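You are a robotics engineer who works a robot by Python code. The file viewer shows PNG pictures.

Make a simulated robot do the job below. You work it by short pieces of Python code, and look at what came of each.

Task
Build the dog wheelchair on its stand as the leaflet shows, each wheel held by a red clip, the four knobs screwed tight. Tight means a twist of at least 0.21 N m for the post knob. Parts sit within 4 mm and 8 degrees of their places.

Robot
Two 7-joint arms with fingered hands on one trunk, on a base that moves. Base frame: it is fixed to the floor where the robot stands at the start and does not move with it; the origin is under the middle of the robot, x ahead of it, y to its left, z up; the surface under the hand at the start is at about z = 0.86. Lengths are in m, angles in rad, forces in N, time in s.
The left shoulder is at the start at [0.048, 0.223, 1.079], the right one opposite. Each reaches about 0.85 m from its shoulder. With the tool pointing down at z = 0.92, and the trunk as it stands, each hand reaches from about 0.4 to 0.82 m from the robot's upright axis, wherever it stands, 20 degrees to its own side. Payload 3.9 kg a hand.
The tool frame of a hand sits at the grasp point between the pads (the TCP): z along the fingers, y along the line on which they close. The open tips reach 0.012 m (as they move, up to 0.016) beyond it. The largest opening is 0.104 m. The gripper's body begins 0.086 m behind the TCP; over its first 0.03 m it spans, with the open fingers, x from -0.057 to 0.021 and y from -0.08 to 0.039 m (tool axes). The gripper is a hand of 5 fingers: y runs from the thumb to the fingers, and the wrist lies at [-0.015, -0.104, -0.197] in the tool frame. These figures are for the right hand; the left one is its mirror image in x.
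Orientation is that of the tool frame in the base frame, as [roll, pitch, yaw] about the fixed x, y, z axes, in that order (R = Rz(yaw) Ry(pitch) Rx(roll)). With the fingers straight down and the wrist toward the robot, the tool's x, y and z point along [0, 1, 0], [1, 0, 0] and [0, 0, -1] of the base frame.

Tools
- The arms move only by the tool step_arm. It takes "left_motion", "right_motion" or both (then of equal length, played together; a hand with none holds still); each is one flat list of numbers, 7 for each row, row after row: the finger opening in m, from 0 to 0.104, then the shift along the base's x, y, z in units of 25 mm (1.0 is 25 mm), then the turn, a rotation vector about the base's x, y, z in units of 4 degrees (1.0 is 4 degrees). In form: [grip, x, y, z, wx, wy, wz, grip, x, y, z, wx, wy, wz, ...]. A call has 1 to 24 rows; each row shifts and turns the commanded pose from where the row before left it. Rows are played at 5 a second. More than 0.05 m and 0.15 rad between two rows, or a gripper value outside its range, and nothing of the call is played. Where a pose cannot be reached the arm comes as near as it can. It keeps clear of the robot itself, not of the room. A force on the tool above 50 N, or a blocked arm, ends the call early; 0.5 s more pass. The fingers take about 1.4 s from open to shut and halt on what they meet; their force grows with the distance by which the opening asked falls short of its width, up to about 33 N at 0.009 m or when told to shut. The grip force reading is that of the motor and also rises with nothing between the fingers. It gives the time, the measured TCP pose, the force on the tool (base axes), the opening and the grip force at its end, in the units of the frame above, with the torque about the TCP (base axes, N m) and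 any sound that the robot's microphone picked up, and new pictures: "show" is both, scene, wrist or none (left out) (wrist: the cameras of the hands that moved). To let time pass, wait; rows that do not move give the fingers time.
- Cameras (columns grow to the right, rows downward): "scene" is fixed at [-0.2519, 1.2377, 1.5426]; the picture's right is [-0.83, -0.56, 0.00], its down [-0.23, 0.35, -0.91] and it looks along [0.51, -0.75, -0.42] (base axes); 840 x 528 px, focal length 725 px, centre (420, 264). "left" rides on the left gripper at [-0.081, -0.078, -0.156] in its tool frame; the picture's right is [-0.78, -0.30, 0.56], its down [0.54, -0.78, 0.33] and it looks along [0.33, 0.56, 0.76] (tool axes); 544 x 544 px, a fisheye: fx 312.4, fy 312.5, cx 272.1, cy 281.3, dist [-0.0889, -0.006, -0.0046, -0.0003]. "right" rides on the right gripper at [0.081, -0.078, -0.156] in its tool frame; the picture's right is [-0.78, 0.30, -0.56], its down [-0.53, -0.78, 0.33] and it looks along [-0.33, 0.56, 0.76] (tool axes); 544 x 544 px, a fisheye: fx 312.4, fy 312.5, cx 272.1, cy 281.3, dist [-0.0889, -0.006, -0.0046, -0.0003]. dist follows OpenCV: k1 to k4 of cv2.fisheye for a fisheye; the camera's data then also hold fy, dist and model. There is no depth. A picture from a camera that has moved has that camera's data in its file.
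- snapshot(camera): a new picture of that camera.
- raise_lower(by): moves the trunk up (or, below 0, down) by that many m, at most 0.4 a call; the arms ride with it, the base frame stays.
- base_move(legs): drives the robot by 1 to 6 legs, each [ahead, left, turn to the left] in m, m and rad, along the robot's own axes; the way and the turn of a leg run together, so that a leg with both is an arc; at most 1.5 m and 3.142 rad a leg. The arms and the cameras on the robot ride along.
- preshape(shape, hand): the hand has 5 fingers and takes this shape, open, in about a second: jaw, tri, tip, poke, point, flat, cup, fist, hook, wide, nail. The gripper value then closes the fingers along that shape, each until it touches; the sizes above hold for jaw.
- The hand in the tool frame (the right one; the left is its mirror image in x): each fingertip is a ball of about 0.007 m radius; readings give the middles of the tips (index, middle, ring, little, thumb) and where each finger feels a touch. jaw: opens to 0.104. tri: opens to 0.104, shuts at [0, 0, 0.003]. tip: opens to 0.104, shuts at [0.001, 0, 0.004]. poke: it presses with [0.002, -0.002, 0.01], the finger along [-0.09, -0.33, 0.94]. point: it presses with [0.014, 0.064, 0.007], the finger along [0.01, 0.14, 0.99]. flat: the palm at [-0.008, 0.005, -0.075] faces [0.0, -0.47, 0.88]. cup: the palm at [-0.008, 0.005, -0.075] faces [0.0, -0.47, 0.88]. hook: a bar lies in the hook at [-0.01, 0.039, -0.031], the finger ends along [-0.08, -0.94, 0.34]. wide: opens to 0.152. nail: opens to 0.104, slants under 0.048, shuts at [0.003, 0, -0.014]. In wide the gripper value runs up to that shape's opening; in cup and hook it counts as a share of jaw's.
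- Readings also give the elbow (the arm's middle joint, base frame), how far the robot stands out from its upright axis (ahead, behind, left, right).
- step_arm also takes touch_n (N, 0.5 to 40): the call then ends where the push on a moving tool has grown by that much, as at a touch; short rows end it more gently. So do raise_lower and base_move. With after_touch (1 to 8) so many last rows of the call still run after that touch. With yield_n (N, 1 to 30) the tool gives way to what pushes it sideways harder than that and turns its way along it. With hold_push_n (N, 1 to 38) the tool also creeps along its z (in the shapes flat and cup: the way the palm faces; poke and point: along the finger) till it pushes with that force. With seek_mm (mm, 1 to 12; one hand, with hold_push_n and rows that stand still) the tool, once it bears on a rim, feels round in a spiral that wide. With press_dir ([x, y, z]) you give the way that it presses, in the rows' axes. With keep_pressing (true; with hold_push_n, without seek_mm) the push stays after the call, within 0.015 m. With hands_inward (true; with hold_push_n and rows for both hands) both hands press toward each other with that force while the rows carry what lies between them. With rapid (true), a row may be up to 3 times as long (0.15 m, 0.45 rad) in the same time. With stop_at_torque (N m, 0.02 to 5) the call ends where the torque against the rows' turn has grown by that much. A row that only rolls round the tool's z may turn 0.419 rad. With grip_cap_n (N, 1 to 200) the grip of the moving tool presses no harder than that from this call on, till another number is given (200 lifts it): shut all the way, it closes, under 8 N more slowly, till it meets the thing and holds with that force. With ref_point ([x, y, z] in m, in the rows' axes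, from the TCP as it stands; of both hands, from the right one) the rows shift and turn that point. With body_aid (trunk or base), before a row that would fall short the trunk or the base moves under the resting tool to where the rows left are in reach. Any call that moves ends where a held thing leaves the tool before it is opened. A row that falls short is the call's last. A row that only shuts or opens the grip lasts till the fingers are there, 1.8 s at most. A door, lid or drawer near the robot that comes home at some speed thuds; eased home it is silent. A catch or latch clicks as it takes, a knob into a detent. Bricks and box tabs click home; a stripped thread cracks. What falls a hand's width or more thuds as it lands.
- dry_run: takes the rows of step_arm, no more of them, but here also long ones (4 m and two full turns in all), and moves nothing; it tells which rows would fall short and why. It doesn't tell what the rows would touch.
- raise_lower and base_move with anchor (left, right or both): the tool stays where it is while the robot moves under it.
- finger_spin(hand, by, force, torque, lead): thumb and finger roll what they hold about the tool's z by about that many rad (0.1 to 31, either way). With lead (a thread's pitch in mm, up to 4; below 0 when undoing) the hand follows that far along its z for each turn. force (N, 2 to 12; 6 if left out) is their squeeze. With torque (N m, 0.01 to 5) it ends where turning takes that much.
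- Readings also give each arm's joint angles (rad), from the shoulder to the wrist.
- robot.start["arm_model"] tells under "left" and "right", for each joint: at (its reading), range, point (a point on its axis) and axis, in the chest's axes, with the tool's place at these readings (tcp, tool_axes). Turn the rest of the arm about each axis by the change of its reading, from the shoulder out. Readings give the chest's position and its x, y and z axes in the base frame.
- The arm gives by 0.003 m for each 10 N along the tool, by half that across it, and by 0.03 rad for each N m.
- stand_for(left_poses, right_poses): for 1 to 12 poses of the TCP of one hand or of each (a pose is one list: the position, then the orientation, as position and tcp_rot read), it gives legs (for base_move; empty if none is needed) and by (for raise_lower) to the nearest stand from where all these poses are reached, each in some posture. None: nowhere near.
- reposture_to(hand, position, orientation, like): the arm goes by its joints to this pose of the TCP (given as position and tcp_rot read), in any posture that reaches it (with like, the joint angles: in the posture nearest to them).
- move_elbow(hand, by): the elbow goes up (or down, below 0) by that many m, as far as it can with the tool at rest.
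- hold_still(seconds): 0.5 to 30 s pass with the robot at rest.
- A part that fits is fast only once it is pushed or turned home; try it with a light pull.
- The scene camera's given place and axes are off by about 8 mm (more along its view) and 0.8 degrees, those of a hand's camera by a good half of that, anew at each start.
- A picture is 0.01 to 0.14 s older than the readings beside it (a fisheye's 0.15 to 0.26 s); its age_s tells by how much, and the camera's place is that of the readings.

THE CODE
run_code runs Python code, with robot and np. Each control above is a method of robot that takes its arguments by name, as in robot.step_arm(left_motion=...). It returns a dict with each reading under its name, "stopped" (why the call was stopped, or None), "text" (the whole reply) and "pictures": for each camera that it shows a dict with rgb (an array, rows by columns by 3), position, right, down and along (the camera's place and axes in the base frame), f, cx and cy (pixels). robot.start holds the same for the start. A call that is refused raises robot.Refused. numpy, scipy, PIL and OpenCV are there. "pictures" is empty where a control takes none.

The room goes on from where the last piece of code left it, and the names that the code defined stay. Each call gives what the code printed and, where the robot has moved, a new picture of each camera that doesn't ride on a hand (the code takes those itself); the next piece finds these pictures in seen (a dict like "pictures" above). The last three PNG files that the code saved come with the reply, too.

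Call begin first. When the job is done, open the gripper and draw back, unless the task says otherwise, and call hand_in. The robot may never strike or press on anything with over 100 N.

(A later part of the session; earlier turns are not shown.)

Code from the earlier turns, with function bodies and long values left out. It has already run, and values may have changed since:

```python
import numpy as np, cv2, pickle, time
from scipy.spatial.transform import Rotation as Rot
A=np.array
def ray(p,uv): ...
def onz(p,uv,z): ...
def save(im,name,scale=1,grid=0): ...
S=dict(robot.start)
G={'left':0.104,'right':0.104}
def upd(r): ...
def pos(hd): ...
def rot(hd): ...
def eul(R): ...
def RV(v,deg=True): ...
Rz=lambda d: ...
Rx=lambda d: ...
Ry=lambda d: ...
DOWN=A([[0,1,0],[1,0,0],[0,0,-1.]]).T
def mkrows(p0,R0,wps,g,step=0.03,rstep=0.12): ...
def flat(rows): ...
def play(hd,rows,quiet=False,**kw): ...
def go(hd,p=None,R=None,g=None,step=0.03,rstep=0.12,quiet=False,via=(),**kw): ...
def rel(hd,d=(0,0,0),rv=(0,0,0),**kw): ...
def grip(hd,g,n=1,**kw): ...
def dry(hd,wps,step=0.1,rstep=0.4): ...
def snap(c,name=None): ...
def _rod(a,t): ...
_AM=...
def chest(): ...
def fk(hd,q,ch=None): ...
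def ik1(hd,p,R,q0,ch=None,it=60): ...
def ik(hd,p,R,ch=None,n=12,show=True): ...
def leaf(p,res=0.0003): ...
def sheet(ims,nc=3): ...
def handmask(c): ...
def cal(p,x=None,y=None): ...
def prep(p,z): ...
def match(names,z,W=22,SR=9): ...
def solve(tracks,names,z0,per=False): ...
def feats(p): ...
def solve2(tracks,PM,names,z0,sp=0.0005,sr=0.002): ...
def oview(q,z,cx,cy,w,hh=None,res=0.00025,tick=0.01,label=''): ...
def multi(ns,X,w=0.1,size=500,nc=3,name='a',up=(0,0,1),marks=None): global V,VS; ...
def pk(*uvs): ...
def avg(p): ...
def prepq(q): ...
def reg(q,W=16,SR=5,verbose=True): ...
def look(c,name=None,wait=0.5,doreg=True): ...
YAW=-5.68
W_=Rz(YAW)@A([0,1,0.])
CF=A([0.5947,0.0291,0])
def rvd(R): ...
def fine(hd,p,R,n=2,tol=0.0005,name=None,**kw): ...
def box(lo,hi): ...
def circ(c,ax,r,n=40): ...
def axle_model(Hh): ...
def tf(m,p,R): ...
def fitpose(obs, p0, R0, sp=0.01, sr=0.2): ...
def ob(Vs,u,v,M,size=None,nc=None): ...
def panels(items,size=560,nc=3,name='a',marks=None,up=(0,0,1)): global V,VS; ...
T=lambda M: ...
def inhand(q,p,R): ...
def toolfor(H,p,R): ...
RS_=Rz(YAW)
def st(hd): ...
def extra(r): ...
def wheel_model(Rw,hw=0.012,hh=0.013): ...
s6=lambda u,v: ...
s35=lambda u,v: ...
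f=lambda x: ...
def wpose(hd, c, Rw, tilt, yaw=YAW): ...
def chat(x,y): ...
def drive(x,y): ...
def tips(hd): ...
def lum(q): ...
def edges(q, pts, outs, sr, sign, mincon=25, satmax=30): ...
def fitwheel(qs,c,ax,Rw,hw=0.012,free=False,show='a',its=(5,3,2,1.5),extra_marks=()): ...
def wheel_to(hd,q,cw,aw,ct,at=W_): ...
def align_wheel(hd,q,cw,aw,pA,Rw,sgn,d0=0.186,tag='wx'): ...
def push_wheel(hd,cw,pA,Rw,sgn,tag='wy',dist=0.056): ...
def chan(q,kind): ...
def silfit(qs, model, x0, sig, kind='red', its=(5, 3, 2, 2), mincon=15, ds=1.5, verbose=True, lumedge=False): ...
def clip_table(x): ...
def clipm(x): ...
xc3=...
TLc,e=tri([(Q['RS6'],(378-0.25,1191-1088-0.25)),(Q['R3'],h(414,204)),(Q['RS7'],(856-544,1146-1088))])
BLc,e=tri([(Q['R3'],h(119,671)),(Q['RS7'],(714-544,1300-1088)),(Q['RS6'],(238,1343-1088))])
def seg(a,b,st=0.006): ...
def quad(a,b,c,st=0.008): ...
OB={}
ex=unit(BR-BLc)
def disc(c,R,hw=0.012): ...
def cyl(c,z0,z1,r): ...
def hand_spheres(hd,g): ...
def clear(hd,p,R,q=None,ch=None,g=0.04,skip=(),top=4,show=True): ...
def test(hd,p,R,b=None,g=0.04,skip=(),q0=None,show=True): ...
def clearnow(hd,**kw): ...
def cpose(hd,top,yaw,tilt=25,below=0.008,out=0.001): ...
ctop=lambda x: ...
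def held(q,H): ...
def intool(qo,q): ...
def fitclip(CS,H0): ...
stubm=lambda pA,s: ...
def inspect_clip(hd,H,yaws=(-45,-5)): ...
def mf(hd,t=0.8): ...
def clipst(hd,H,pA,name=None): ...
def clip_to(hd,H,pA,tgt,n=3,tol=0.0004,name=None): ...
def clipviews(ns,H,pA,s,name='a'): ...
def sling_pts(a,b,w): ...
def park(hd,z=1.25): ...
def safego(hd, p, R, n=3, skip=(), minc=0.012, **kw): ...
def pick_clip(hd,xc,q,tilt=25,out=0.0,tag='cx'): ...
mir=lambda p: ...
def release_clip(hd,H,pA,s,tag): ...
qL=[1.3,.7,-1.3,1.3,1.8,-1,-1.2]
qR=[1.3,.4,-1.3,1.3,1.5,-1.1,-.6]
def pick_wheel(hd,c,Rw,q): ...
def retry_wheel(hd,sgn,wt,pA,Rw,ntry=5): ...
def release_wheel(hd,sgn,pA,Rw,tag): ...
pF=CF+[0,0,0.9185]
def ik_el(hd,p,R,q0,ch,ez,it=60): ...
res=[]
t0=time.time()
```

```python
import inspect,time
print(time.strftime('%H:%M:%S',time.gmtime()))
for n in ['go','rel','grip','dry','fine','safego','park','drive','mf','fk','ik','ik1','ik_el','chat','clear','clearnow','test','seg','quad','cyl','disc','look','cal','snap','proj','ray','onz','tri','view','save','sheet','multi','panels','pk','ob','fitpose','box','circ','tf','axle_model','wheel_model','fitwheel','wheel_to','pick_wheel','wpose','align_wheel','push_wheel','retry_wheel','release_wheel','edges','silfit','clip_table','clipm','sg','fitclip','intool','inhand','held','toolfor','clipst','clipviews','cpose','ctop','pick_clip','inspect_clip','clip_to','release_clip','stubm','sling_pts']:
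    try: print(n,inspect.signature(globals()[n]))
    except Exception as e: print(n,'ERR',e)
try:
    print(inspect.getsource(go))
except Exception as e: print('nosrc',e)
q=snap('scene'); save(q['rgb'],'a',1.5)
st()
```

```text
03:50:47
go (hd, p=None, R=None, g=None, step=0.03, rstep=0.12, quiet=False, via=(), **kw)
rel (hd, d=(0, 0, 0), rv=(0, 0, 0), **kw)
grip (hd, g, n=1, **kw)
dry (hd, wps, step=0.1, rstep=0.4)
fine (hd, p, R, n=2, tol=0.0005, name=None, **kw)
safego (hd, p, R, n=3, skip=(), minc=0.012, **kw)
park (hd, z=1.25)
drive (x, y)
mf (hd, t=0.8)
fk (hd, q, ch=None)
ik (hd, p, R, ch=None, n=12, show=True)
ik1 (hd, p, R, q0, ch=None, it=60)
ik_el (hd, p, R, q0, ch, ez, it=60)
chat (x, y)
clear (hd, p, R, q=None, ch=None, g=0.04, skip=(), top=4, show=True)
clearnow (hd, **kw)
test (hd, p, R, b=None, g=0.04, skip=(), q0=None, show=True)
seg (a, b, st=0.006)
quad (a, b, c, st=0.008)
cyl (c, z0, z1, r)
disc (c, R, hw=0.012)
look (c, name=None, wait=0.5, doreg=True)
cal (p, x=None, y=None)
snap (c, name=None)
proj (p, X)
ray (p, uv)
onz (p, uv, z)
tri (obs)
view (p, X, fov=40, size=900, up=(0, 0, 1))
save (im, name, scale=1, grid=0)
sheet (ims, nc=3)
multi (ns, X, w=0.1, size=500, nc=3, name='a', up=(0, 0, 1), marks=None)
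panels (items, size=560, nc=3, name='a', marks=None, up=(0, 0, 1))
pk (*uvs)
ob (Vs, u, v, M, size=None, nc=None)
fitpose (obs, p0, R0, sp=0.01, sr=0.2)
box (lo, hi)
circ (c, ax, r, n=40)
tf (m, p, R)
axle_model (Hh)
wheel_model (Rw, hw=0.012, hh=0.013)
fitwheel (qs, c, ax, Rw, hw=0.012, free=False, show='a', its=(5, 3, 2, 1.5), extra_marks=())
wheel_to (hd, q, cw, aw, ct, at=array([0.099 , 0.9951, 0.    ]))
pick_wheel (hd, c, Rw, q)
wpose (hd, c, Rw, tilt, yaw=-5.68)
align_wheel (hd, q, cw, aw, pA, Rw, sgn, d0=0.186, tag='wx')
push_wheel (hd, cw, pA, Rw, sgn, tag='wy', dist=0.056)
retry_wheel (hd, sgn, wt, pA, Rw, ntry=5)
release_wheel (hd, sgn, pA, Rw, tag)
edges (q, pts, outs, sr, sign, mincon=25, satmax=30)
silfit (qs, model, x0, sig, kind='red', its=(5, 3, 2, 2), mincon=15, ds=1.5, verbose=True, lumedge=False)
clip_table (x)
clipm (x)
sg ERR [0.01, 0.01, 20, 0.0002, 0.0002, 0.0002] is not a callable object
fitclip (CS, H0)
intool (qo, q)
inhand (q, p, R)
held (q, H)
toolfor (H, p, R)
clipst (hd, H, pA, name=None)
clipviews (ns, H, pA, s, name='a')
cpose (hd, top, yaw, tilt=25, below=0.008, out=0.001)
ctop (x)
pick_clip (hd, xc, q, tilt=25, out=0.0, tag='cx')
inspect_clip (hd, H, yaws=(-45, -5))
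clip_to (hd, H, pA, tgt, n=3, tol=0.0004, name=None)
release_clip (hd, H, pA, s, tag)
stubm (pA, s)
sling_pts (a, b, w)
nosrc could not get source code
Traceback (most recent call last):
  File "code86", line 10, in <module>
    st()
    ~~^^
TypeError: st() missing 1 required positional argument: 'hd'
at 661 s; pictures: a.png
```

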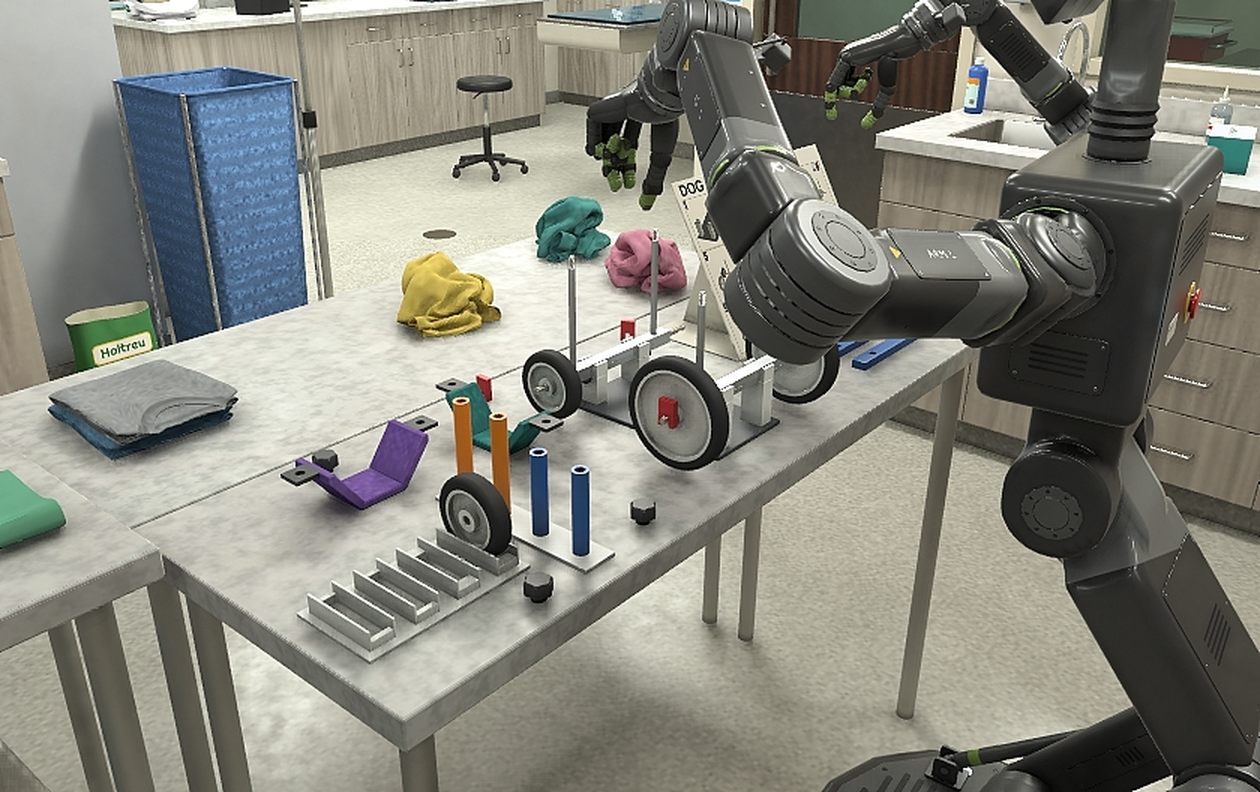

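```python
import linecache,ast
def src(n):
    f=globals()[n]; fn=f.__code__.co_filename; L=linecache.getlines(fn)
    if not L: print('no lines',n,fn); return
    t=ast.parse(''.join(L))
    for nd in ast.walk(t):
        if isinstance(nd,ast.FunctionDef) and nd.lineno==f.__code__.co_firstlineno:
            print(''.join(L[nd.lineno-1:nd.end_lineno]).rstrip()); return
for n in ['go','fine','safego','park','drive','clear','test','wpose','pick_wheel','wheel_to','align_wheel','push_wheel','retry_wheel','release_wheel']: src(n)
```

```text
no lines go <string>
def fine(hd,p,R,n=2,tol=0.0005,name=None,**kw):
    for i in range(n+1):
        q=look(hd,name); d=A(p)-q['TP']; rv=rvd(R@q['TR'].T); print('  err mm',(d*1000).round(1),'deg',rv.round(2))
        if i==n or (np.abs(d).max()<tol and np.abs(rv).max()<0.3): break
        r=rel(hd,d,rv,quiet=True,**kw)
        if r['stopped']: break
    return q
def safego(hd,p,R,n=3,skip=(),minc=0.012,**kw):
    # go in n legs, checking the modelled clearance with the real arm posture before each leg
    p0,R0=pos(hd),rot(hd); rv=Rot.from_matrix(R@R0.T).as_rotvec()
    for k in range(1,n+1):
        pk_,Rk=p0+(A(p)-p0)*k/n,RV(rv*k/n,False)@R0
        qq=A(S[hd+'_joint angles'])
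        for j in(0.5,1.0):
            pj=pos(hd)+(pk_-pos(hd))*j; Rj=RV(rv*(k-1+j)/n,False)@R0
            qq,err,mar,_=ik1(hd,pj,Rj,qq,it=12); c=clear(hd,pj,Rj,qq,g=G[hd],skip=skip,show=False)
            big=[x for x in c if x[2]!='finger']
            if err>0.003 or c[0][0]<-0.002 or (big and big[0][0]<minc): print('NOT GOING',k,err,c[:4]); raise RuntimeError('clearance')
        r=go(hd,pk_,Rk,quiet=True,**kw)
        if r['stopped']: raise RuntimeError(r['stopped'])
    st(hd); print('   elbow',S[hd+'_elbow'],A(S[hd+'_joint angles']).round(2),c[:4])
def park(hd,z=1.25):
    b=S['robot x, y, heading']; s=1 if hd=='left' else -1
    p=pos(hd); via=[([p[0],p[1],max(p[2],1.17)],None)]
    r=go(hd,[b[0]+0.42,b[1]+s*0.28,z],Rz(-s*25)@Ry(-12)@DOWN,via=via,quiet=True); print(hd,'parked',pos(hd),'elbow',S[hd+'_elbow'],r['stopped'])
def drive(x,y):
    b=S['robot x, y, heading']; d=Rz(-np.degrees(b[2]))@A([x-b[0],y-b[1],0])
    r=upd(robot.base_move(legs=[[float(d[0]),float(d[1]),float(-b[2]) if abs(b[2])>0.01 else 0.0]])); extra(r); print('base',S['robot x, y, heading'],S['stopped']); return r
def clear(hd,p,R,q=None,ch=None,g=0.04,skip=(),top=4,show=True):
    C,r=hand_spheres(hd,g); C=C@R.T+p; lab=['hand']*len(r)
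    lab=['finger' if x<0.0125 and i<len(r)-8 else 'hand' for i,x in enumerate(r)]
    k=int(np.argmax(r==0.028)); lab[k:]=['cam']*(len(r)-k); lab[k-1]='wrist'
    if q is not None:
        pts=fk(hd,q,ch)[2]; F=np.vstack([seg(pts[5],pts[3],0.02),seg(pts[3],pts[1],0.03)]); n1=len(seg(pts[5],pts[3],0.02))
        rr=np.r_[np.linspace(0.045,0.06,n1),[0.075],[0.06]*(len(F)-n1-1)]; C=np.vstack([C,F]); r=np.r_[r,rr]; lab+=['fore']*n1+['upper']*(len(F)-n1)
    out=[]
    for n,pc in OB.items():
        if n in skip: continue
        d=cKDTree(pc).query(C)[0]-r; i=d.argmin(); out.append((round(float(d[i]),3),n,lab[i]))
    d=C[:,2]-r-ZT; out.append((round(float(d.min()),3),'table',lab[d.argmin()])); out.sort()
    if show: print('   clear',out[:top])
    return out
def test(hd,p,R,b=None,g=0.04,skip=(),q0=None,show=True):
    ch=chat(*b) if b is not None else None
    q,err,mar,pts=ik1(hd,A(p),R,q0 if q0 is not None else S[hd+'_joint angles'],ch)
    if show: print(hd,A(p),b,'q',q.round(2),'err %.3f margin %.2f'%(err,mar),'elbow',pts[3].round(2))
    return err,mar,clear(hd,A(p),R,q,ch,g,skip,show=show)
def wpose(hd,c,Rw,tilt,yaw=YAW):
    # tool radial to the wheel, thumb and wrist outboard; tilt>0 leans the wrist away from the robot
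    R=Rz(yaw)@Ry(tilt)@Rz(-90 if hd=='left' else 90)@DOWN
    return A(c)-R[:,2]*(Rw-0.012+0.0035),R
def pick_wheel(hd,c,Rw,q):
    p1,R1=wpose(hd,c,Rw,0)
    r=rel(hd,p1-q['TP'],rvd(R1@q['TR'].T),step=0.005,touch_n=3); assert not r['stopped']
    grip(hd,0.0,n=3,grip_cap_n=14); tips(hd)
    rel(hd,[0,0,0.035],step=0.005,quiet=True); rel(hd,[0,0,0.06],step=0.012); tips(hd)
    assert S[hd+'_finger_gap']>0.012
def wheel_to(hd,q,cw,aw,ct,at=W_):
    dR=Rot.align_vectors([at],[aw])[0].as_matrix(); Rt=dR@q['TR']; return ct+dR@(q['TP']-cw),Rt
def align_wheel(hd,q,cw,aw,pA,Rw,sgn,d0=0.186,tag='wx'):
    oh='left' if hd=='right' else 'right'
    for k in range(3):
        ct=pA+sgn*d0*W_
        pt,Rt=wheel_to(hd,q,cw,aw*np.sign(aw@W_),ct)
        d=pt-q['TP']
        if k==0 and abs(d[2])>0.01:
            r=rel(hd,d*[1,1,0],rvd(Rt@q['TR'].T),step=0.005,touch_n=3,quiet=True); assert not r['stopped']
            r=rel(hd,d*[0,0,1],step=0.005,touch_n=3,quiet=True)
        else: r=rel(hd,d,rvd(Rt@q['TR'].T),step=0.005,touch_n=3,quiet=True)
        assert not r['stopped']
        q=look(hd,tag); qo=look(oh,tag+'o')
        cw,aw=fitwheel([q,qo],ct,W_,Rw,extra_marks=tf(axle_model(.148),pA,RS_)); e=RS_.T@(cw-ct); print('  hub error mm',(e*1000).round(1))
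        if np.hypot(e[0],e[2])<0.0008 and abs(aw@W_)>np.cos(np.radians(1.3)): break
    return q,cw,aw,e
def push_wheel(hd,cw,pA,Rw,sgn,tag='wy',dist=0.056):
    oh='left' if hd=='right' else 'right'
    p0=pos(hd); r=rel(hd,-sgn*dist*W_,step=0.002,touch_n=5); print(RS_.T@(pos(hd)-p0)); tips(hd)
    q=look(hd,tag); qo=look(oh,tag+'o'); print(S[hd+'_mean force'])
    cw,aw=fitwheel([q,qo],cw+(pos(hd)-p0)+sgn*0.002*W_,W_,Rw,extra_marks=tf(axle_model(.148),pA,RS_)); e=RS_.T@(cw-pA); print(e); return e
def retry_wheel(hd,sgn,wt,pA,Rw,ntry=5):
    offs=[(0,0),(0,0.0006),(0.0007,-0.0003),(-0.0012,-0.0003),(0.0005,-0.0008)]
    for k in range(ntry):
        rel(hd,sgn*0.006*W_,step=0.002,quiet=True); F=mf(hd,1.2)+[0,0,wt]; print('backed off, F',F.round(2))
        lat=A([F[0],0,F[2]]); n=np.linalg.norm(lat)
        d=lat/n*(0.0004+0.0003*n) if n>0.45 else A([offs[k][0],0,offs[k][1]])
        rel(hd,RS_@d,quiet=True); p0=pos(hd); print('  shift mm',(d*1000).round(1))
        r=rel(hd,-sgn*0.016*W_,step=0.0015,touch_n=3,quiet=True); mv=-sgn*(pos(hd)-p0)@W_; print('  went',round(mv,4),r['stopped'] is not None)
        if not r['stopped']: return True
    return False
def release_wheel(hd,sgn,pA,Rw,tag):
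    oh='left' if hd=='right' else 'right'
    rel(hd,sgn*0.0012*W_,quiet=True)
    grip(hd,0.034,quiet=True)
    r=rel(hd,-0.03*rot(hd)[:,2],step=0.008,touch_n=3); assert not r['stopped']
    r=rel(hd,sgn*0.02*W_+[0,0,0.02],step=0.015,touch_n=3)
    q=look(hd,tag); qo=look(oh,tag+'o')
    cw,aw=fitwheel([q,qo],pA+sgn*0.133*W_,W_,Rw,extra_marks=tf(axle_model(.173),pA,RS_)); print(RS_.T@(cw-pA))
at 661 s; pictures: none, as the robot has not moved
```

```python
for n in ['rel','grip','dry','mf','ik','ik1','ik_el','chat','hand_spheres','look','view','multi','panels','pk','silfit','clip_table','clipm','fitclip','intool','inhand','held','toolfor','clipst','clipviews','cpose','ctop','pick_clip','inspect_clip','clip_to','release_clip','stubm','sling_pts','cyl','disc','seg','quad','box','circ','tf']: 
    try: src(n)
    except Exception as e: print(n,e)
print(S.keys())
```

```text
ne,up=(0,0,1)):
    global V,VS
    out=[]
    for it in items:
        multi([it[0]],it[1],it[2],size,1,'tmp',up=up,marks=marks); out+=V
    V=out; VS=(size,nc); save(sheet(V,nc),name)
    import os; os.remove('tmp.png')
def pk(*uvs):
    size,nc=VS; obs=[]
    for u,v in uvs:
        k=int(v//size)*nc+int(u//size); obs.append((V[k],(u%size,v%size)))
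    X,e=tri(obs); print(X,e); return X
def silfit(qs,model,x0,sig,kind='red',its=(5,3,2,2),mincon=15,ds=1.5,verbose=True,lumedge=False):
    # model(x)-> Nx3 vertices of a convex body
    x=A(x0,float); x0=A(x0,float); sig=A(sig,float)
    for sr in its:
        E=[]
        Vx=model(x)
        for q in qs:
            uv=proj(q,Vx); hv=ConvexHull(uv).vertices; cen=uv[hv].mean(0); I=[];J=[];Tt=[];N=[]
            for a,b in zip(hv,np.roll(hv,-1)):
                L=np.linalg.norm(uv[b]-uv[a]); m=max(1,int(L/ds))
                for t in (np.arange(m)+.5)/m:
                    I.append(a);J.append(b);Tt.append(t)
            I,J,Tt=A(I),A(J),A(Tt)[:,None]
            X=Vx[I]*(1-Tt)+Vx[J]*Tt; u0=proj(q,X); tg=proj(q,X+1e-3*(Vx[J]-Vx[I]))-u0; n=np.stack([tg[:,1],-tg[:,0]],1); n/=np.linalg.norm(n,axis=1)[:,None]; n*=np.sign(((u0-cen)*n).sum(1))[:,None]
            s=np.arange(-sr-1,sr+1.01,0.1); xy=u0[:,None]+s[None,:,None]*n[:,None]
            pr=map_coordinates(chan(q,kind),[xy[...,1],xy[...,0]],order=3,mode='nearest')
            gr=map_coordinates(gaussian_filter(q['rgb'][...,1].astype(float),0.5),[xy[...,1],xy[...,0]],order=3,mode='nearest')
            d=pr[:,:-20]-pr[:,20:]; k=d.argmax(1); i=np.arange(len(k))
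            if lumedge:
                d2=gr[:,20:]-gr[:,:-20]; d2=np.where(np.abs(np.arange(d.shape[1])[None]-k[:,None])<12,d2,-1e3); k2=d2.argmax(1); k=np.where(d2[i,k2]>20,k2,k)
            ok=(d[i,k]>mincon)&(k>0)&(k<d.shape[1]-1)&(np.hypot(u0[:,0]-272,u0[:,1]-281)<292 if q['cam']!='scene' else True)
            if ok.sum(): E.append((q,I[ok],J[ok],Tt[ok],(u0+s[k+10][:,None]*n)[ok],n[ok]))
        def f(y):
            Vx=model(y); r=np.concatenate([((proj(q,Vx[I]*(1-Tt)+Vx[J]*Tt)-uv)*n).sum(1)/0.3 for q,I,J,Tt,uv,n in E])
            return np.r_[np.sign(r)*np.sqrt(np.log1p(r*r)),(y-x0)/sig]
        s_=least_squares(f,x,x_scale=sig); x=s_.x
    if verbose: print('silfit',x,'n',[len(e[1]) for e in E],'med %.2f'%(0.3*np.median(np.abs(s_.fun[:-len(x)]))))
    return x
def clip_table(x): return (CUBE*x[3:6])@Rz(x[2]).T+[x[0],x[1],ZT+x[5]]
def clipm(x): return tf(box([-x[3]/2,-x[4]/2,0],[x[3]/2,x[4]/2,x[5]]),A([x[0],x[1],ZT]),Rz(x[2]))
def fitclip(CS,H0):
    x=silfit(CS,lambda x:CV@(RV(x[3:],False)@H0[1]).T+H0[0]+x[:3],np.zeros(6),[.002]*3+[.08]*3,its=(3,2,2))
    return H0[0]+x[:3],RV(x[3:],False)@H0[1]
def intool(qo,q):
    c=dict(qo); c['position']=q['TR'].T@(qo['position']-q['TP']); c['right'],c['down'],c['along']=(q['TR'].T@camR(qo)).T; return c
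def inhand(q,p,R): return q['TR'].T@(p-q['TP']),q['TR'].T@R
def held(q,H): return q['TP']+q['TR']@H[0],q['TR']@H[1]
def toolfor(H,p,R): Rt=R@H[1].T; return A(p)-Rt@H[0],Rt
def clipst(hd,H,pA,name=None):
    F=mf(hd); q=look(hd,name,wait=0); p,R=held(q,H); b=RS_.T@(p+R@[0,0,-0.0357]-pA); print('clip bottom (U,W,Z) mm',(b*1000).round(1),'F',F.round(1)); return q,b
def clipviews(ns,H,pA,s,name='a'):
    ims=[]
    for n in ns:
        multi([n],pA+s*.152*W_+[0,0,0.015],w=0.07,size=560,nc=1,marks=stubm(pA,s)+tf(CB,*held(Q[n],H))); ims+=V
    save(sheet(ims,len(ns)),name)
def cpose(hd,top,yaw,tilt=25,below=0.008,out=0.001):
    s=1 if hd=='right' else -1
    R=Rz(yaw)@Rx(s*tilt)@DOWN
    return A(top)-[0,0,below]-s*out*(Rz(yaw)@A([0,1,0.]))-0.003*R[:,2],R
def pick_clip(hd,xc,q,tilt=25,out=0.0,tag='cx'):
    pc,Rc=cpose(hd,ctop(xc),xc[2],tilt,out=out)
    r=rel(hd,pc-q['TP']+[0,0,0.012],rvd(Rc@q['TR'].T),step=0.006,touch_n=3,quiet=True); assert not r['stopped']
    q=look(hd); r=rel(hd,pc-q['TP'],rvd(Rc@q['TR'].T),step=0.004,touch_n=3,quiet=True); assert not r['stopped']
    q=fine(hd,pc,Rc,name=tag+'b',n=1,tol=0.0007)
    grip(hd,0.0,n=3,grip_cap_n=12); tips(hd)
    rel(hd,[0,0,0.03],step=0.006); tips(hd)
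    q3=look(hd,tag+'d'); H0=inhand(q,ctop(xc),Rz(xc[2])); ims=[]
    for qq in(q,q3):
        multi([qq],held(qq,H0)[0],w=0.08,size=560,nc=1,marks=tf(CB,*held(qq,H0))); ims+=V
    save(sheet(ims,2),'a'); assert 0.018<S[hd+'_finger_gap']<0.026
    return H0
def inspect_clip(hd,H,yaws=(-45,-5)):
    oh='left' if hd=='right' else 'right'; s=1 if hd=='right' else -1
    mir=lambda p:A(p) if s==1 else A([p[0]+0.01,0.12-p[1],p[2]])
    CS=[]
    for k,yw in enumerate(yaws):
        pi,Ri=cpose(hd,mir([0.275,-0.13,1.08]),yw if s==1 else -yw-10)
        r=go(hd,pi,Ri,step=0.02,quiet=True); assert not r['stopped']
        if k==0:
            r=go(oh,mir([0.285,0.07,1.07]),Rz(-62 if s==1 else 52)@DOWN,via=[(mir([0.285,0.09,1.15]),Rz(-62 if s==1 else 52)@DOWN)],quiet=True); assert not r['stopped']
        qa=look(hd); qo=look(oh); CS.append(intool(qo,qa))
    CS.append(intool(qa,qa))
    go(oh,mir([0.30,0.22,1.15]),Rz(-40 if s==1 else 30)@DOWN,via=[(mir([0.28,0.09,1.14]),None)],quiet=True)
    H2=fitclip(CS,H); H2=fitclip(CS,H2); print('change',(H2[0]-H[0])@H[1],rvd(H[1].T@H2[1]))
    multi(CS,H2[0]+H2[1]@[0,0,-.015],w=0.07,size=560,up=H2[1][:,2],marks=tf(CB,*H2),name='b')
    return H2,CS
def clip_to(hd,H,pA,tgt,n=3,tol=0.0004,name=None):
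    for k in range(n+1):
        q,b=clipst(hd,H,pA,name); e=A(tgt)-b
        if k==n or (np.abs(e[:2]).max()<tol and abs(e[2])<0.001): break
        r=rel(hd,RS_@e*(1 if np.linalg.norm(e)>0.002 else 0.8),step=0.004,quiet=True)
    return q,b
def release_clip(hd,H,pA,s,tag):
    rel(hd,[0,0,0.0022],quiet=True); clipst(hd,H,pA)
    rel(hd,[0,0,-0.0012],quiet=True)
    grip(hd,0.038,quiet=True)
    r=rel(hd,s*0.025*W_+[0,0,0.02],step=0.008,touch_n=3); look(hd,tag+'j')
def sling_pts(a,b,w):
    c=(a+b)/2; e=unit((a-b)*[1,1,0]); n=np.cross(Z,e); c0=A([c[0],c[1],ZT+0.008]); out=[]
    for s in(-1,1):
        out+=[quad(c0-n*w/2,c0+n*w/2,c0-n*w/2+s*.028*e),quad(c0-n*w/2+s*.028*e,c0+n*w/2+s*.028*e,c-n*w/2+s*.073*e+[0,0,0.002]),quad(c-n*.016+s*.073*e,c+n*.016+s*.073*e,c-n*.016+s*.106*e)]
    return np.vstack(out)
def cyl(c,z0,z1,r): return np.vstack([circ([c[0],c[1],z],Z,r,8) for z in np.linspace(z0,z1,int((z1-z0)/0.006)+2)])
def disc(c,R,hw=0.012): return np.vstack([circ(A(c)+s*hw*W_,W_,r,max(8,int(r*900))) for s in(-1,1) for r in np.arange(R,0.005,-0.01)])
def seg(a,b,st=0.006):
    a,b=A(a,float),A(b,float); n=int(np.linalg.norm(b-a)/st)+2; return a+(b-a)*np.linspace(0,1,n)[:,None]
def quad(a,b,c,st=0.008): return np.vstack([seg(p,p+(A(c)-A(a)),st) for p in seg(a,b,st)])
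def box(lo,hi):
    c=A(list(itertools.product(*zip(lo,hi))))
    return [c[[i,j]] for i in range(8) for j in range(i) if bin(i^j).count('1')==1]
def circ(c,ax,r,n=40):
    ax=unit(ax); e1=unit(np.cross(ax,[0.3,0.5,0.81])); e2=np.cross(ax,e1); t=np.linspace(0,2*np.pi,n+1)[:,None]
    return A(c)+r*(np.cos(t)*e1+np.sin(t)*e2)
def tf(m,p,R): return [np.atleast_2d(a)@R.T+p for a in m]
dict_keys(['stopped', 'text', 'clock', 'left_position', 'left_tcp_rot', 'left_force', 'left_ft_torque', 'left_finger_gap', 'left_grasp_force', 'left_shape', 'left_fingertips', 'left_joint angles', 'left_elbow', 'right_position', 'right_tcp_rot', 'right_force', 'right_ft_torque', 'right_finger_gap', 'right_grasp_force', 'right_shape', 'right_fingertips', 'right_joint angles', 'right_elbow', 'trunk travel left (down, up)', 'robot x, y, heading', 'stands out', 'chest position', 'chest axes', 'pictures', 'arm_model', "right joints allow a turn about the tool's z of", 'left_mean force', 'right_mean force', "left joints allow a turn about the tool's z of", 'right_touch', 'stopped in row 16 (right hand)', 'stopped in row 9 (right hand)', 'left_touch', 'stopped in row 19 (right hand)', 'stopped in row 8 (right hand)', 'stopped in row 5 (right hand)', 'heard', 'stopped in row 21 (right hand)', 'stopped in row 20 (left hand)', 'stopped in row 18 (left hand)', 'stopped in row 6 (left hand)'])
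at 661 s; pictures: none, as the robot has not moved
```

```python
for n in ['rel','grip','dry','mf','ik','ik1','ik_el','chat','hand_spheres','look','view','multi','upd','tips','st']: 
    try: src(n)
    except Exception as e: print(n,e)
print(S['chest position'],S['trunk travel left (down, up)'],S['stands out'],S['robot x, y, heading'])
```

```text
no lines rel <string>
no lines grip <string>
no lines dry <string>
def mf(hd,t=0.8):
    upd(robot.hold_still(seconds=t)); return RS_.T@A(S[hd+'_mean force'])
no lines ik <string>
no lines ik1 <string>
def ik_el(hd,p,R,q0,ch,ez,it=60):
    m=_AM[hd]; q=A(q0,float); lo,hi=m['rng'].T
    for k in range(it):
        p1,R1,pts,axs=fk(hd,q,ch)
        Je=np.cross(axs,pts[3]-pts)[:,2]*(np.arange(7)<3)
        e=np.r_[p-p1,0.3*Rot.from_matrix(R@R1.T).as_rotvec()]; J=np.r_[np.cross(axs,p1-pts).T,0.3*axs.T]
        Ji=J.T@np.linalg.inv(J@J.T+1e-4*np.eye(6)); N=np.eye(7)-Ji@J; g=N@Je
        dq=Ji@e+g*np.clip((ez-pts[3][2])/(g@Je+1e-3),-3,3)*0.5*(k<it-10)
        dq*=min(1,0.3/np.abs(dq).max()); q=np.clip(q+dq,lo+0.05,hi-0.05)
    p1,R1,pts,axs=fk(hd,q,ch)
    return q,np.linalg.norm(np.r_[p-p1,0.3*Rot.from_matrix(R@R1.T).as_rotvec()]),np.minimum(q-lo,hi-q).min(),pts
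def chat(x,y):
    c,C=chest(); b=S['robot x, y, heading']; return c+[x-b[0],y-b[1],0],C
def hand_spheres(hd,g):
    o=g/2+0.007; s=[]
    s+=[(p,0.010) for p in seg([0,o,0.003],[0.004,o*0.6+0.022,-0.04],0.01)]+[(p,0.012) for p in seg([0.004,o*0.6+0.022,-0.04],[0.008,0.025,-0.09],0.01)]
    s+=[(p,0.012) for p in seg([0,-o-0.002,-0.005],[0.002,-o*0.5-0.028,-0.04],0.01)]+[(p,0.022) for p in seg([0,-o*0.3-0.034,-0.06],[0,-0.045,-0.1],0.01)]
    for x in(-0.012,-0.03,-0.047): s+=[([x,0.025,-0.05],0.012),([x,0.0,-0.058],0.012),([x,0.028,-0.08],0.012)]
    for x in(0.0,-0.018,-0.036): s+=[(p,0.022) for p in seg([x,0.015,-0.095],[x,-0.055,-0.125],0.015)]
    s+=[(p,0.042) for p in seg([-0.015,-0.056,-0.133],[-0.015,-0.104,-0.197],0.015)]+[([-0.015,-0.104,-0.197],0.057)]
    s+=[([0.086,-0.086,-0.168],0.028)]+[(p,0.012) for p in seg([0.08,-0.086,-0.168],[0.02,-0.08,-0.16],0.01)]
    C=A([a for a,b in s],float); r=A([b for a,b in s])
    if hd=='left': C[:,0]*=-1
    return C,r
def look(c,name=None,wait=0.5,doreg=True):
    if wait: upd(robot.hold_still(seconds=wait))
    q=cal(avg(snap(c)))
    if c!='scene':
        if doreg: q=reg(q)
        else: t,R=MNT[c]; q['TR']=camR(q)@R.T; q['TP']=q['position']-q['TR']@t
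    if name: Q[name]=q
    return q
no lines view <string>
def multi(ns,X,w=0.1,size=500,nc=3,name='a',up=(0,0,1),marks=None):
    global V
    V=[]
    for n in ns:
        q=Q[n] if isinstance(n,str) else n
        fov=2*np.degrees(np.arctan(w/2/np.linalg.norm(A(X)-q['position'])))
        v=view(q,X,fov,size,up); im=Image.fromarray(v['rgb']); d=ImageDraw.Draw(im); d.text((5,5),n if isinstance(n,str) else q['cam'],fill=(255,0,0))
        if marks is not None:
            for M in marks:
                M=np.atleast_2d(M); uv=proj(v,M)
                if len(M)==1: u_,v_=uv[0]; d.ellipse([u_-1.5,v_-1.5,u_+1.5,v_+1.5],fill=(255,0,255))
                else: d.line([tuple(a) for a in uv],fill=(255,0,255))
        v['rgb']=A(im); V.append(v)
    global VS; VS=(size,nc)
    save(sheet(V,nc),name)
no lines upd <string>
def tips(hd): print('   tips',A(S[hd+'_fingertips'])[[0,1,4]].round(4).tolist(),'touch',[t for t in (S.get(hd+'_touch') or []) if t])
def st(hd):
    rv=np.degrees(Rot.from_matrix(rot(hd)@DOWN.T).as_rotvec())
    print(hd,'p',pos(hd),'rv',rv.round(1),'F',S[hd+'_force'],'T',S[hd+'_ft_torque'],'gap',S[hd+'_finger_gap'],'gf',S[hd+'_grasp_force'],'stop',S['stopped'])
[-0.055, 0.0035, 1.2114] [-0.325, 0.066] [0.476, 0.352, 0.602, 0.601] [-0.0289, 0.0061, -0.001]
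at 661 s; pictures: none, as the robot has not moved
```

```python
print(_AM['left']['rng'].T, _AM['right']['rng'].T)
def chat2(x,y,h=0,dz=0):
    c,C=chest(); b=S['robot x, y, heading']; R=Rz(h-np.degrees(b[2]))
    return A([x,y,dz])+R@(c-[b[0],b[1],0]),R@C
OB['wfr']=disc(pF-0.133*W_,0.05)
top=pF-0.152*W_+[0,0,0.0257]
for hd,q0 in(('right',qR),('left',qL)):
  for yaw in (YAW,):
    for tl in(0,5,10,15,20,25,30):
        R=Rz(yaw)@Rx(tl)@DOWN; p=top-[0,0,0.008]-0.003*R[:,2]
        b=(-0.03,0.0) if hd=='right' else (0.0,-0.3)
        q,err,mar,pts=ik1(hd,p,R,q0,chat(*b))
        print(hd,tl,'err %.3f mar %.2f'%(err,mar),pts[3].round(2),clear(hd,p,R,q,chat(*b),0.018,skip=('axles',),show=False)[:4], clear(hd,p+[0,0,0.03]-0.004*W_,R,q,chat(*b),0.018,skip=('axles',),show=False)[:2])
print(S['right_shape'],S['right_fingertips'],S['left_fingertips'])
```

```text
[[-1.1519 -0.4014 -2.5656  0.0349 -2.8623 -2.0071 -3.002 ]
 [ 2.9671  2.5656  2.5656  2.5133  2.8623  2.0071  3.002 ]] [[-1.1519 -0.4014 -2.5656  0.0349 -2.8623 -2.0071 -3.002 ]
 [ 2.9671  2.5656  2.5656  2.5133  2.8623  2.0071  3.002 ]]
right 0 err 0.000 mar 0.74 [ 0.27 -0.35  1.13] [(-0.005, 'wfr', 'finger'), (0.017, 'leaflet', 'finger'), (0.036, 'postfr', 'hand'), (0.068, 'table', 'finger')] [(0.001, 'wfr', 'finger'), (0.014, 'leaflet', 'finger')]
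right 5 err 0.000 mar 0.79 [ 0.27 -0.37  1.12] [(-0.004, 'wfr', 'finger'), (0.011, 'leaflet', 'hand'), (0.045, 'postfr', 'hand'), (0.068, 'table', 'finger')] [(0.001, 'wfr', 'finger'), (0.007, 'leaflet', 'finger')]
right 10 err 0.000 mar 0.86 [ 0.26 -0.38  1.12] [(-0.003, 'wfr', 'finger'), (0.002, 'leaflet', 'hand'), (0.049, 'postfr', 'finger'), (0.068, 'table', 'finger')] [(-0.001, 'leaflet', 'finger'), (0.001, 'wfr', 'finger')]
right 15 err 0.000 mar 0.93 [ 0.25 -0.39  1.11] [(-0.006, 'leaflet', 'hand'), (-0.003, 'wfr', 'finger'), (0.05, 'postfr', 'finger'), (0.068, 'table', 'finger')] [(-0.006, 'leaflet', 'finger'), (0.001, 'wfr', 'finger')]
right 20 err 0.000 mar 0.99 [ 0.24 -0.4   1.1 ] [(-0.013, 'leaflet', 'hand'), (-0.002, 'wfr', 'finger'), (0.05, 'postfr', 'finger'), (0.068, 'table', 'finger')] [(-0.007, 'leaflet', 'finger'), (0.001, 'wfr', 'finger')]
right 25 err 0.000 mar 1.02 [ 0.23 -0.4   1.1 ] [(-0.019, 'leaflet', 'hand'), (-0.002, 'wfr', 'finger'), (0.05, 'postfr', 'finger'), (0.068, 'table', 'finger')] [(-0.009, 'leaflet', 'hand'), (0.001, 'wfr', 'finger')]
right 30 err 0.000 mar 1.05 [ 0.23 -0.41  1.09] [(-0.016, 'leaflet', 'hand'), (-0.002, 'wfr', 'finger'), (0.05, 'postfr', 'finger'), (0.068, 'table', 'finger')] [(-0.012, 'leaflet', 'hand'), (0.001, 'wfr', 'finger')]
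left 0 err 0.000 mar 0.89 [0.26 0.12 1.14] [(-0.004, 'wfr', 'finger'), (-0.001, 'postfr', 'finger'), (0.008, 'postnr', 'fore'), (0.052, 'postnl', 'fore')] [(0.001, 'wfr', 'finger'), (0.003, 'postfr', 'finger')]
left 5 err 0.000 mar 0.82 [0.27 0.11 1.14] [(-0.004, 'wfr', 'finger'), (0.003, 'postnr', 'fore'), (0.005, 'postfr', 'finger'), (0.046, 'leaflet', 'hand')] [(0.001, 'wfr', 'finger'), (0.003, 'postnr', 'fore')]
left 10 err 0.000 mar 0.75 [0.28 0.1  1.14] [(-0.003, 'wfr', 'finger'), (0.001, 'postnr', 'fore'), (0.01, 'postfr', 'finger'), (0.038, 'leaflet', 'hand')] [(0.001, 'postnr', 'fore'), (0.001, 'wfr', 'finger')]
left 15 err 0.000 mar 0.69 [0.29 0.09 1.15] [(-0.003, 'wfr', 'finger'), (-0.002, 'postnr', 'fore'), (0.016, 'postfr', 'finger'), (0.029, 'leaflet', 'hand')] [(-0.002, 'postnr', 'fore'), (0.001, 'wfr', 'finger')]
left 20 err 0.000 mar 0.63 [0.29 0.08 1.15] [(-0.004, 'postnr', 'fore'), (-0.002, 'wfr', 'finger'), (0.021, 'leaflet', 'hand'), (0.022, 'postfr', 'finger')] [(-0.004, 'postnr', 'fore'), (0.001, 'wfr', 'finger')]
left 25 err 0.000 mar 0.57 [0.3  0.07 1.15] [(-0.006, 'postnr', 'fore'), (-0.002, 'wfr', 'finger'), (0.013, 'leaflet', 'hand'), (0.029, 'postfr', 'finger')] [(-0.006, 'postnr', 'fore'), (0.001, 'wfr', 'finger')]
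left 30 err 0.000 mar 0.52 [0.31 0.06 1.15] [(-0.006, 'postnr', 'fore'), (-0.002, 'wfr', 'finger'), (0.005, 'leaflet', 'hand'), (0.036, 'postfr', 'finger')] [(-0.006, 'postnr', 'fore'), (0.001, 'wfr', 'finger')]
tip [[0.0001, 0.0254, 0.0031], [-0.0082, -0.0042, -0.0474], [-0.025, -0.007, -0.0564], [-0.036, -0.0086, -0.0621], [0.0001, -0.0272, 0.0025]] [[-0.0083, 0.0244, 0.0049], [0.0093, 0.024, 0.0036], [0.025, -0.0073, -0.0561], [0.0362, -0.0078, -0.062], [0.0002, -0.0246, 0.0032]]
at 661 s; pictures: none, as the robot has not moved
```

```python
res=[]
t0=time.time()
skip=('clip3','wfr')
for hd,q0 in(('left',qL),('right',qR)):
  for pit in(0,8,14):
    for tl in(-20,-10,0):
        R=Rz(-67.6)@Ry(pit)@Rx(tl)@DOWN; p=ctop(xc3)-[0,0,0.009]-0.003*R[:,2]
        c0=clear(hd,p,R,None,None,0.022,skip=skip,show=False)
        if c0[0][0]<0.015: continue
        for (bx,by,h) in ([(x,y,h) for x in(0.05,0.1) for y in(-0.15,0,0.15) for h in(-50,-25)] if hd=='left' else [(x,y,h) for x in(0.05,0.1) for y in(0.15,0.3,0.45) for h in(25,50)]):
            ch=chat2(bx,by,h,0.05)
            for ez in(1.2,1.27):
                q,err,mar,pts=ik_el(hd,p,R,q0,ch,ez,it=30)
                if err>0.002: continue
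                c=[x for x in clear(hd,p,R,q,ch,0.022,skip=skip,show=False) if x[1]!='table']
                res.append((c[0][0],round(mar,2),hd,pit,tl,bx,by,h,round(pts[3][2],2),q.round(2).tolist(),c[:3]))
    if time.time()-t0>100: break
res.sort(key=lambda r:-(min(r[0],0.04)+0.05*min(r[1],0.4)))
for r in res[:14]: print(r)
print(time.time()-t0)
```

```text
(0.035, np.float64(0.35), 'left', 0, -20, 0.1, -0.15, -50, np.float64(1.24), [1.22, 1.44, -1.8, 1.44, 2.51, -0.6, -0.87], [(0.035, 'leaflet', 'finger'), (0.037, 'postfr', 'cam'), (0.038, 'postfl', 'fore')])
(0.024, np.float64(0.48), 'left', 0, -20, 0.05, -0.15, -50, np.float64(1.2), [0.83, 1.33, -1.25, 1.17, 2.39, -0.81, -0.86], [(0.024, 'postfl', 'fore'), (0.035, 'leaflet', 'finger'), (0.037, 'postfr', 'cam')])
(0.023, np.float64(0.78), 'left', 0, 0, 0.1, -0.15, -50, np.float64(1.24), [0.76, 1.52, -1.28, 1.74, 1.51, -0.4, -0.12], [(0.023, 'postfr', 'cam'), (0.035, 'leaflet', 'finger'), (0.04, 'postfl', 'fore')])
(0.023, np.float64(0.78), 'left', 0, 0, 0.1, -0.15, -50, np.float64(1.25), [1.2, 1.52, -1.75, 1.74, 1.53, -0.38, -0.11], [(0.023, 'postfr', 'cam'), (0.035, 'leaflet', 'finger'), (0.044, 'postfl', 'fore')])
(0.035, np.float64(0.15), 'left', 0, -20, 0.05, -0.15, -50, np.float64(1.23), [1.38, 1.32, -1.99, 1.17, 2.71, -0.73, -1.03], [(0.035, 'leaflet', 'finger'), (0.037, 'postfr', 'cam'), (0.046, 'postfl', 'fore')])
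(0.023, np.float64(0.38), 'left', 0, -20, 0.1, -0.15, -25, np.float64(1.2), [1.36, 0.74, -1.86, 1.0, 2.48, -0.8, -0.86], [(0.023, 'postfl', 'fore'), (0.035, 'leaflet', 'finger'), (0.037, 'postfr', 'cam')])
(0.022, np.float64(0.64), 'left', 0, 0, 0.05, -0.15, -50, np.float64(1.24), [1.39, 1.44, -1.93, 1.52, 1.9, -0.41, -0.48], [(0.022, 'postfr', 'fore'), (0.035, 'leaflet', 'finger'), (0.052, 'postfl', 'fore')])
(0.021, np.float64(0.81), 'left', 0, -10, 0.05, -0.15, -50, np.float64(1.2), [0.57, 1.37, -0.95, 1.36, 2.06, -0.67, -0.66], [(0.021, 'postfr', 'cam'), (0.025, 'postfl', 'fore'), (0.035, 'leaflet', 'finger')])
(0.021, np.float64(0.48), 'left', 0, -10, 0.05, -0.15, -50, np.float64(1.24), [1.38, 1.39, -1.94, 1.36, 2.38, -0.54, -0.83], [(0.021, 'postfr', 'cam'), (0.035, 'leaflet', 'finger'), (0.047, 'postfl', 'fore')])
(0.021, np.float64(0.48), 'left', 0, -10, 0.05, -0.15, -25, np.float64(1.2), [1.37, 0.67, -1.85, 0.87, 2.39, -0.76, -0.89], [(0.021, 'postfr', 'cam'), (0.035, 'leaflet', 'finger'), (0.047, 'postfl', 'fore')])
(0.021, np.float64(0.84), 'left', 0, -10, 0.1, -0.15, -50, np.float64(1.23), [0.6, 1.49, -1.11, 1.6, 2.02, -0.5, -0.53], [(0.021, 'postfr', 'cam'), (0.032, 'postfl', 'fore'), (0.035, 'leaflet', 'finger')])
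(0.021, np.float64(0.75), 'left', 0, -10, 0.1, -0.15, -50, np.float64(1.24), [1.2, 1.49, -1.75, 1.6, 2.12, -0.45, -0.59], [(0.021, 'postfr', 'cam'), (0.035, 'leaflet', 'finger'), (0.04, 'postfl', 'fore')])
(0.021, np.float64(0.76), 'left', 0, -10, 0.1, -0.15, -25, np.float64(1.2), [1.34, 0.82, -1.76, 1.21, 2.11, -0.65, -0.63], [(0.021, 'postfr', 'cam'), (0.023, 'postfl', 'fore'), (0.035, 'leaflet', 'finger')])
(0.021, np.float64(0.84), 'left', 0, 0, 0.1, -0.15, -25, np.float64(1.2), [1.33, 0.86, -1.73, 1.37, 1.69, -0.56, -0.34], [(0.021, 'postfr', 'fore'), (0.027, 'postfl', 'fore'), (0.035, 'leaflet', 'finger')])
4.355356693267822
at 661 s; pictures: none, as the robot has not moved
```

```python
qs=cal(snap('scene'))
for uv in [(980,395),(1140,425),(1008,180),(1160,195),(1002,490),(1075,580),(1110,440)]:
    r_=ray(qs,A(uv)/1.5); r_=r_[1] if isinstance(r_,tuple) else r_
    r_=np.ravel(r_)
    print(uv,[ (qs['position']+r_*(y-qs['position'][1])/r_[1]).round(3).tolist() for y in(0.05,0.1,0.14)])
res=[]
for pit in(0,6):
  for tl in(-25,-20,-15):
    R=Rz(-67.6)@Ry(pit)@Rx(tl)@DOWN; p=ctop(xc3)-[0,0,0.009]-0.003*R[:,2]
    for (bx,by,h) in [(x,y,h) for x in(0.05,0.08) for y in(-0.25,-0.2,-0.15,-0.08) for h in(-70,-55,-40)]:
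        ch=chat2(bx,by,h,0.06)
        for ez in(1.22,1.26):
            q,err,mar,pts=ik_el('left',p,R,qL,ch,ez,it=30)
            if err>0.002: continue
            c=[x for x in clear('left',p,R,q,ch,0.022,skip=skip,show=False) if x[1]!='table']
            res.append((c[0][0],round(float(mar),2),pit,tl,bx,by,h,round(float(pts[3][2]),2),q.round(2).tolist(),c[:4]))
res.sort(key=lambda r:-(min(r[0],0.04)+0.03*min(r[1],0.5)))
for r in res[:12]: print(r)
```

```text
(980, 395) [[0.054, 0.05, 1.003], [0.041, 0.1, 1.025], [0.03, 0.14, 1.043]]
(1140, 425) [[-0.121, 0.05, 1.012], [-0.127, 0.1, 1.034], [-0.132, 0.14, 1.052]]
(1008, 180) [[0.059, 0.05, 1.258], [0.045, 0.1, 1.269], [0.035, 0.14, 1.278]]
(1160, 195) [[-0.093, 0.05, 1.263], [-0.1, 0.1, 1.274], [-0.106, 0.14, 1.283]]
(1002, 490) [[0.011, 0.05, 0.889], [0.0, 0.1, 0.916], [-0.009, 0.14, 0.937]]
(1075, 580) [[-0.089, 0.05, 0.798], [-0.096, 0.1, 0.829], [-0.101, 0.14, 0.853]]
(1110, 440) [[-0.095, 0.05, 0.987], [-0.102, 0.1, 1.009], [-0.107, 0.14, 1.028]]
(0.034, 0.52, 6, -20, 0.05, -0.15, -55, 1.22, [0.68, 1.41, -1.15, 1.19, 2.34, -0.82, -0.77], [(0.034, 'leaflet', 'finger'), (0.048, 'postfl', 'fore'), (0.053, 'postfr', 'cam'), (0.108, 'axles', 'finger')])
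(0.034, 0.52, 6, -20, 0.05, -0.08, -55, 1.22, [1.11, 1.28, -1.6, 1.15, 2.35, -0.76, -0.67], [(0.034, 'leaflet', 'finger'), (0.04, 'postfl', 'fore'), (0.053, 'postfr', 'cam'), (0.101, 'postnl', 'upper')])
(0.034, 0.5, 6, -20, 0.08, -0.2, -40, 1.22, [1.24, 1.18, -1.73, 1.16, 2.37, -0.84, -0.8], [(0.034, 'leaflet', 'finger'), (0.051, 'postfl', 'fore'), (0.053, 'postfr', 'cam'), (0.107, 'postnr', 'upper')])
(0.034, 0.51, 6, -20, 0.08, -0.15, -55, 1.24, [0.6, 1.48, -1.14, 1.36, 2.35, -0.72, -0.73], [(0.034, 'leaflet', 'finger'), (0.051, 'postfl', 'fore'), (0.053, 'postfr', 'cam'), (0.108, 'axles', 'finger')])
(0.034, 0.65, 6, -20, 0.08, -0.08, -55, 1.22, [0.97, 1.34, -1.44, 1.32, 2.21, -0.7, -0.54], [(0.034, 'leaflet', 'finger'), (0.036, 'postfl', 'fore'), (0.053, 'postfr', 'cam'), (0.104, 'postnl', 'upper')])
(0.034, 0.53, 6, -15, 0.05, -0.2, -40, 1.22, [1.27, 1.13, -1.75, 1.08, 2.33, -0.83, -0.83], [(0.034, 'leaflet', 'finger'), (0.037, 'postfr', 'fore'), (0.062, 'postfl', 'fore'), (0.104, 'postnl', 'upper')])
(0.034, 0.66, 6, -15, 0.05, -0.15, -55, 1.22, [0.54, 1.43, -0.99, 1.29, 2.2, -0.75, -0.69], [(0.034, 'leaflet', 'finger'), (0.045, 'postfr', 'cam'), (0.049, 'postfl', 'fore'), (0.105, 'axles', 'hand')])
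(0.034, 0.53, 6, -15, 0.05, -0.15, -40, 1.22, [1.33, 1.03, -1.82, 1.05, 2.33, -0.79, -0.76], [(0.034, 'leaflet', 'finger'), (0.044, 'postfr', 'fore'), (0.053, 'postfl', 'fore'), (0.101, 'postnl', 'upper')])
(0.034, 0.71, 6, -15, 0.05, -0.08, -55, 1.22, [1.05, 1.31, -1.5, 1.24, 2.15, -0.7, -0.56], [(0.034, 'leaflet', 'finger'), (0.039, 'postfl', 'fore'), (0.045, 'postfr', 'cam'), (0.099, 'postnl', 'upper')])
(0.034, 0.64, 6, -15, 0.08, -0.25, -40, 1.22, [1.06, 1.3, -1.51, 1.25, 2.23, -0.83, -0.82], [(0.034, 'leaflet', 'finger'), (0.038, 'postfr', 'fore'), (0.06, 'postfl', 'fore'), (0.098, 'postnr', 'upper')])
(0.034, 0.66, 6, -15, 0.08, -0.2, -40, 1.22, [1.2, 1.22, -1.65, 1.26, 2.2, -0.78, -0.71], [(0.034, 'leaflet', 'finger'), (0.045, 'postfr', 'cam'), (0.05, 'postfl', 'fore'), (0.105, 'axles', 'hand')])
(0.034, 0.62, 6, -15, 0.08, -0.15, -55, 1.25, [0.71, 1.51, -1.26, 1.44, 2.24, -0.63, -0.65], [(0.034, 'leaflet', 'finger'), (0.045, 'postfr', 'cam'), (0.057, 'postfl', 'fore'), (0.105, 'axles', 'hand')])
at 661 s; pictures: none, as the robot has not moved
```

```python
upd(robot.raise_lower(by=0.06)); print(S['stopped'],S['trunk travel left (down, up)'],S['chest position'])
upd(robot.preshape(shape='tip',hand='left'))
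def sweep(x,y,h,n=8,show=True):
    # modelled clearance of both arms while the base first turns, then shifts
    b=S['robot x, y, heading']; h0=np.degrees(b[2]); worst={}
    path=[(b[0],b[1],h0+(h-h0)*t) for t in np.linspace(0,1,n)]+[(b[0]+(x-b[0])*t,b[1]+(y-b[1])*t,h) for t in np.linspace(0,1,n)]
    for hd in('left','right'):
        q=A(S[hd+'_joint angles']); w=[]
        for P in path:
            ch=chat2(*P); p,R,pts,_=fk(hd,q,ch); w.append((clear(hd,p,R,q,ch,G[hd],show=False)[0],np.round(P,2).tolist()))
        worst[hd]=min(w)
    if show: print(worst)
    return min(worst['left'][0][0],worst['right'][0][0])
def drive2(x,y,h,minc=0.04):
    assert sweep(x,y,h)>minc
    b=S['robot x, y, heading']; dh=np.radians(h)-b[2]; legs=[]
    if abs(dh)>0.01: legs.append([0.0,0.0,float(dh)])
    d=Rz(-h)@A([x-b[0],y-b[1],0])
    if np.linalg.norm(d)>0.004: legs.append([float(d[0]),float(d[1]),0.0])
    r=upd(robot.base_move(legs=legs)); extra(r); print('base',S['robot x, y, heading'],S['stopped']); return r
print(S['left_elbow'],S['right_elbow'],S['left_joint angles'])
sweep(0.08,-0.15,-55)
```

```text
None [-0.385, 0.006] [-0.0605, 0.0027, 1.2709]
[0.1084, 0.5269, 1.2854] [0.1358, -0.5085, 1.2542] [1.574, 1.222, -0.812, 1.983, 1.588, -1.459, 0.353]
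{'left': ((0.127, 'postnr', 'upper'), [0.08, -0.15, -55.0]), 'right': ((0.289, 'leaflet', 'finger'), [-0.03, 0.01, -0.06])}
at 663 s; pictures: scene
```

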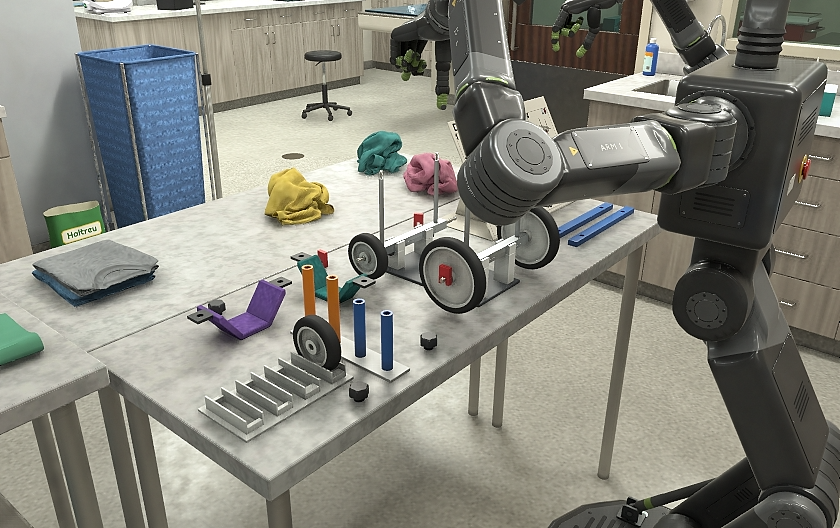

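```python
print(onz(qs,(585,95),0.9),onz(qs,(835,130),0.9),onz(qs,(600,290),0.0),onz(qs,(603,478),0))
drive2(0.08,-0.15,-55); st('left'); print(S['left_elbow'],S['chest position'],chat2(0.08,-0.15,-55)[0])
```

```text
[ 0.9178 -1.7546  0.9   ] [-0.0522 -1.69    0.9   ] [ 0.7561 -1.7719  0.    ] [ 0.2607 -0.5357  0.    ]
{'left': ((0.127, 'postnr', 'upper'), [0.08, -0.15, -55.0]), 'right': ((0.289, 'leaflet', 'finger'), [-0.03, 0.01, -0.06])}
base [0.0766, -0.1487, -0.96] None
left p [ 0.5513 -0.3328  1.31  ] rv [ -8.2  -9.9 -79.6] F [-1.1, 0.3, -0.3] T [-0.04, 0.01, 0.0] gap 0.0973 gf 0.0 stop None
[0.5863, 0.0399, 1.286] [0.0614, -0.1275, 1.2705] [ 0.0648 -0.1288  1.2705]
at 670 s; pictures: scene
```

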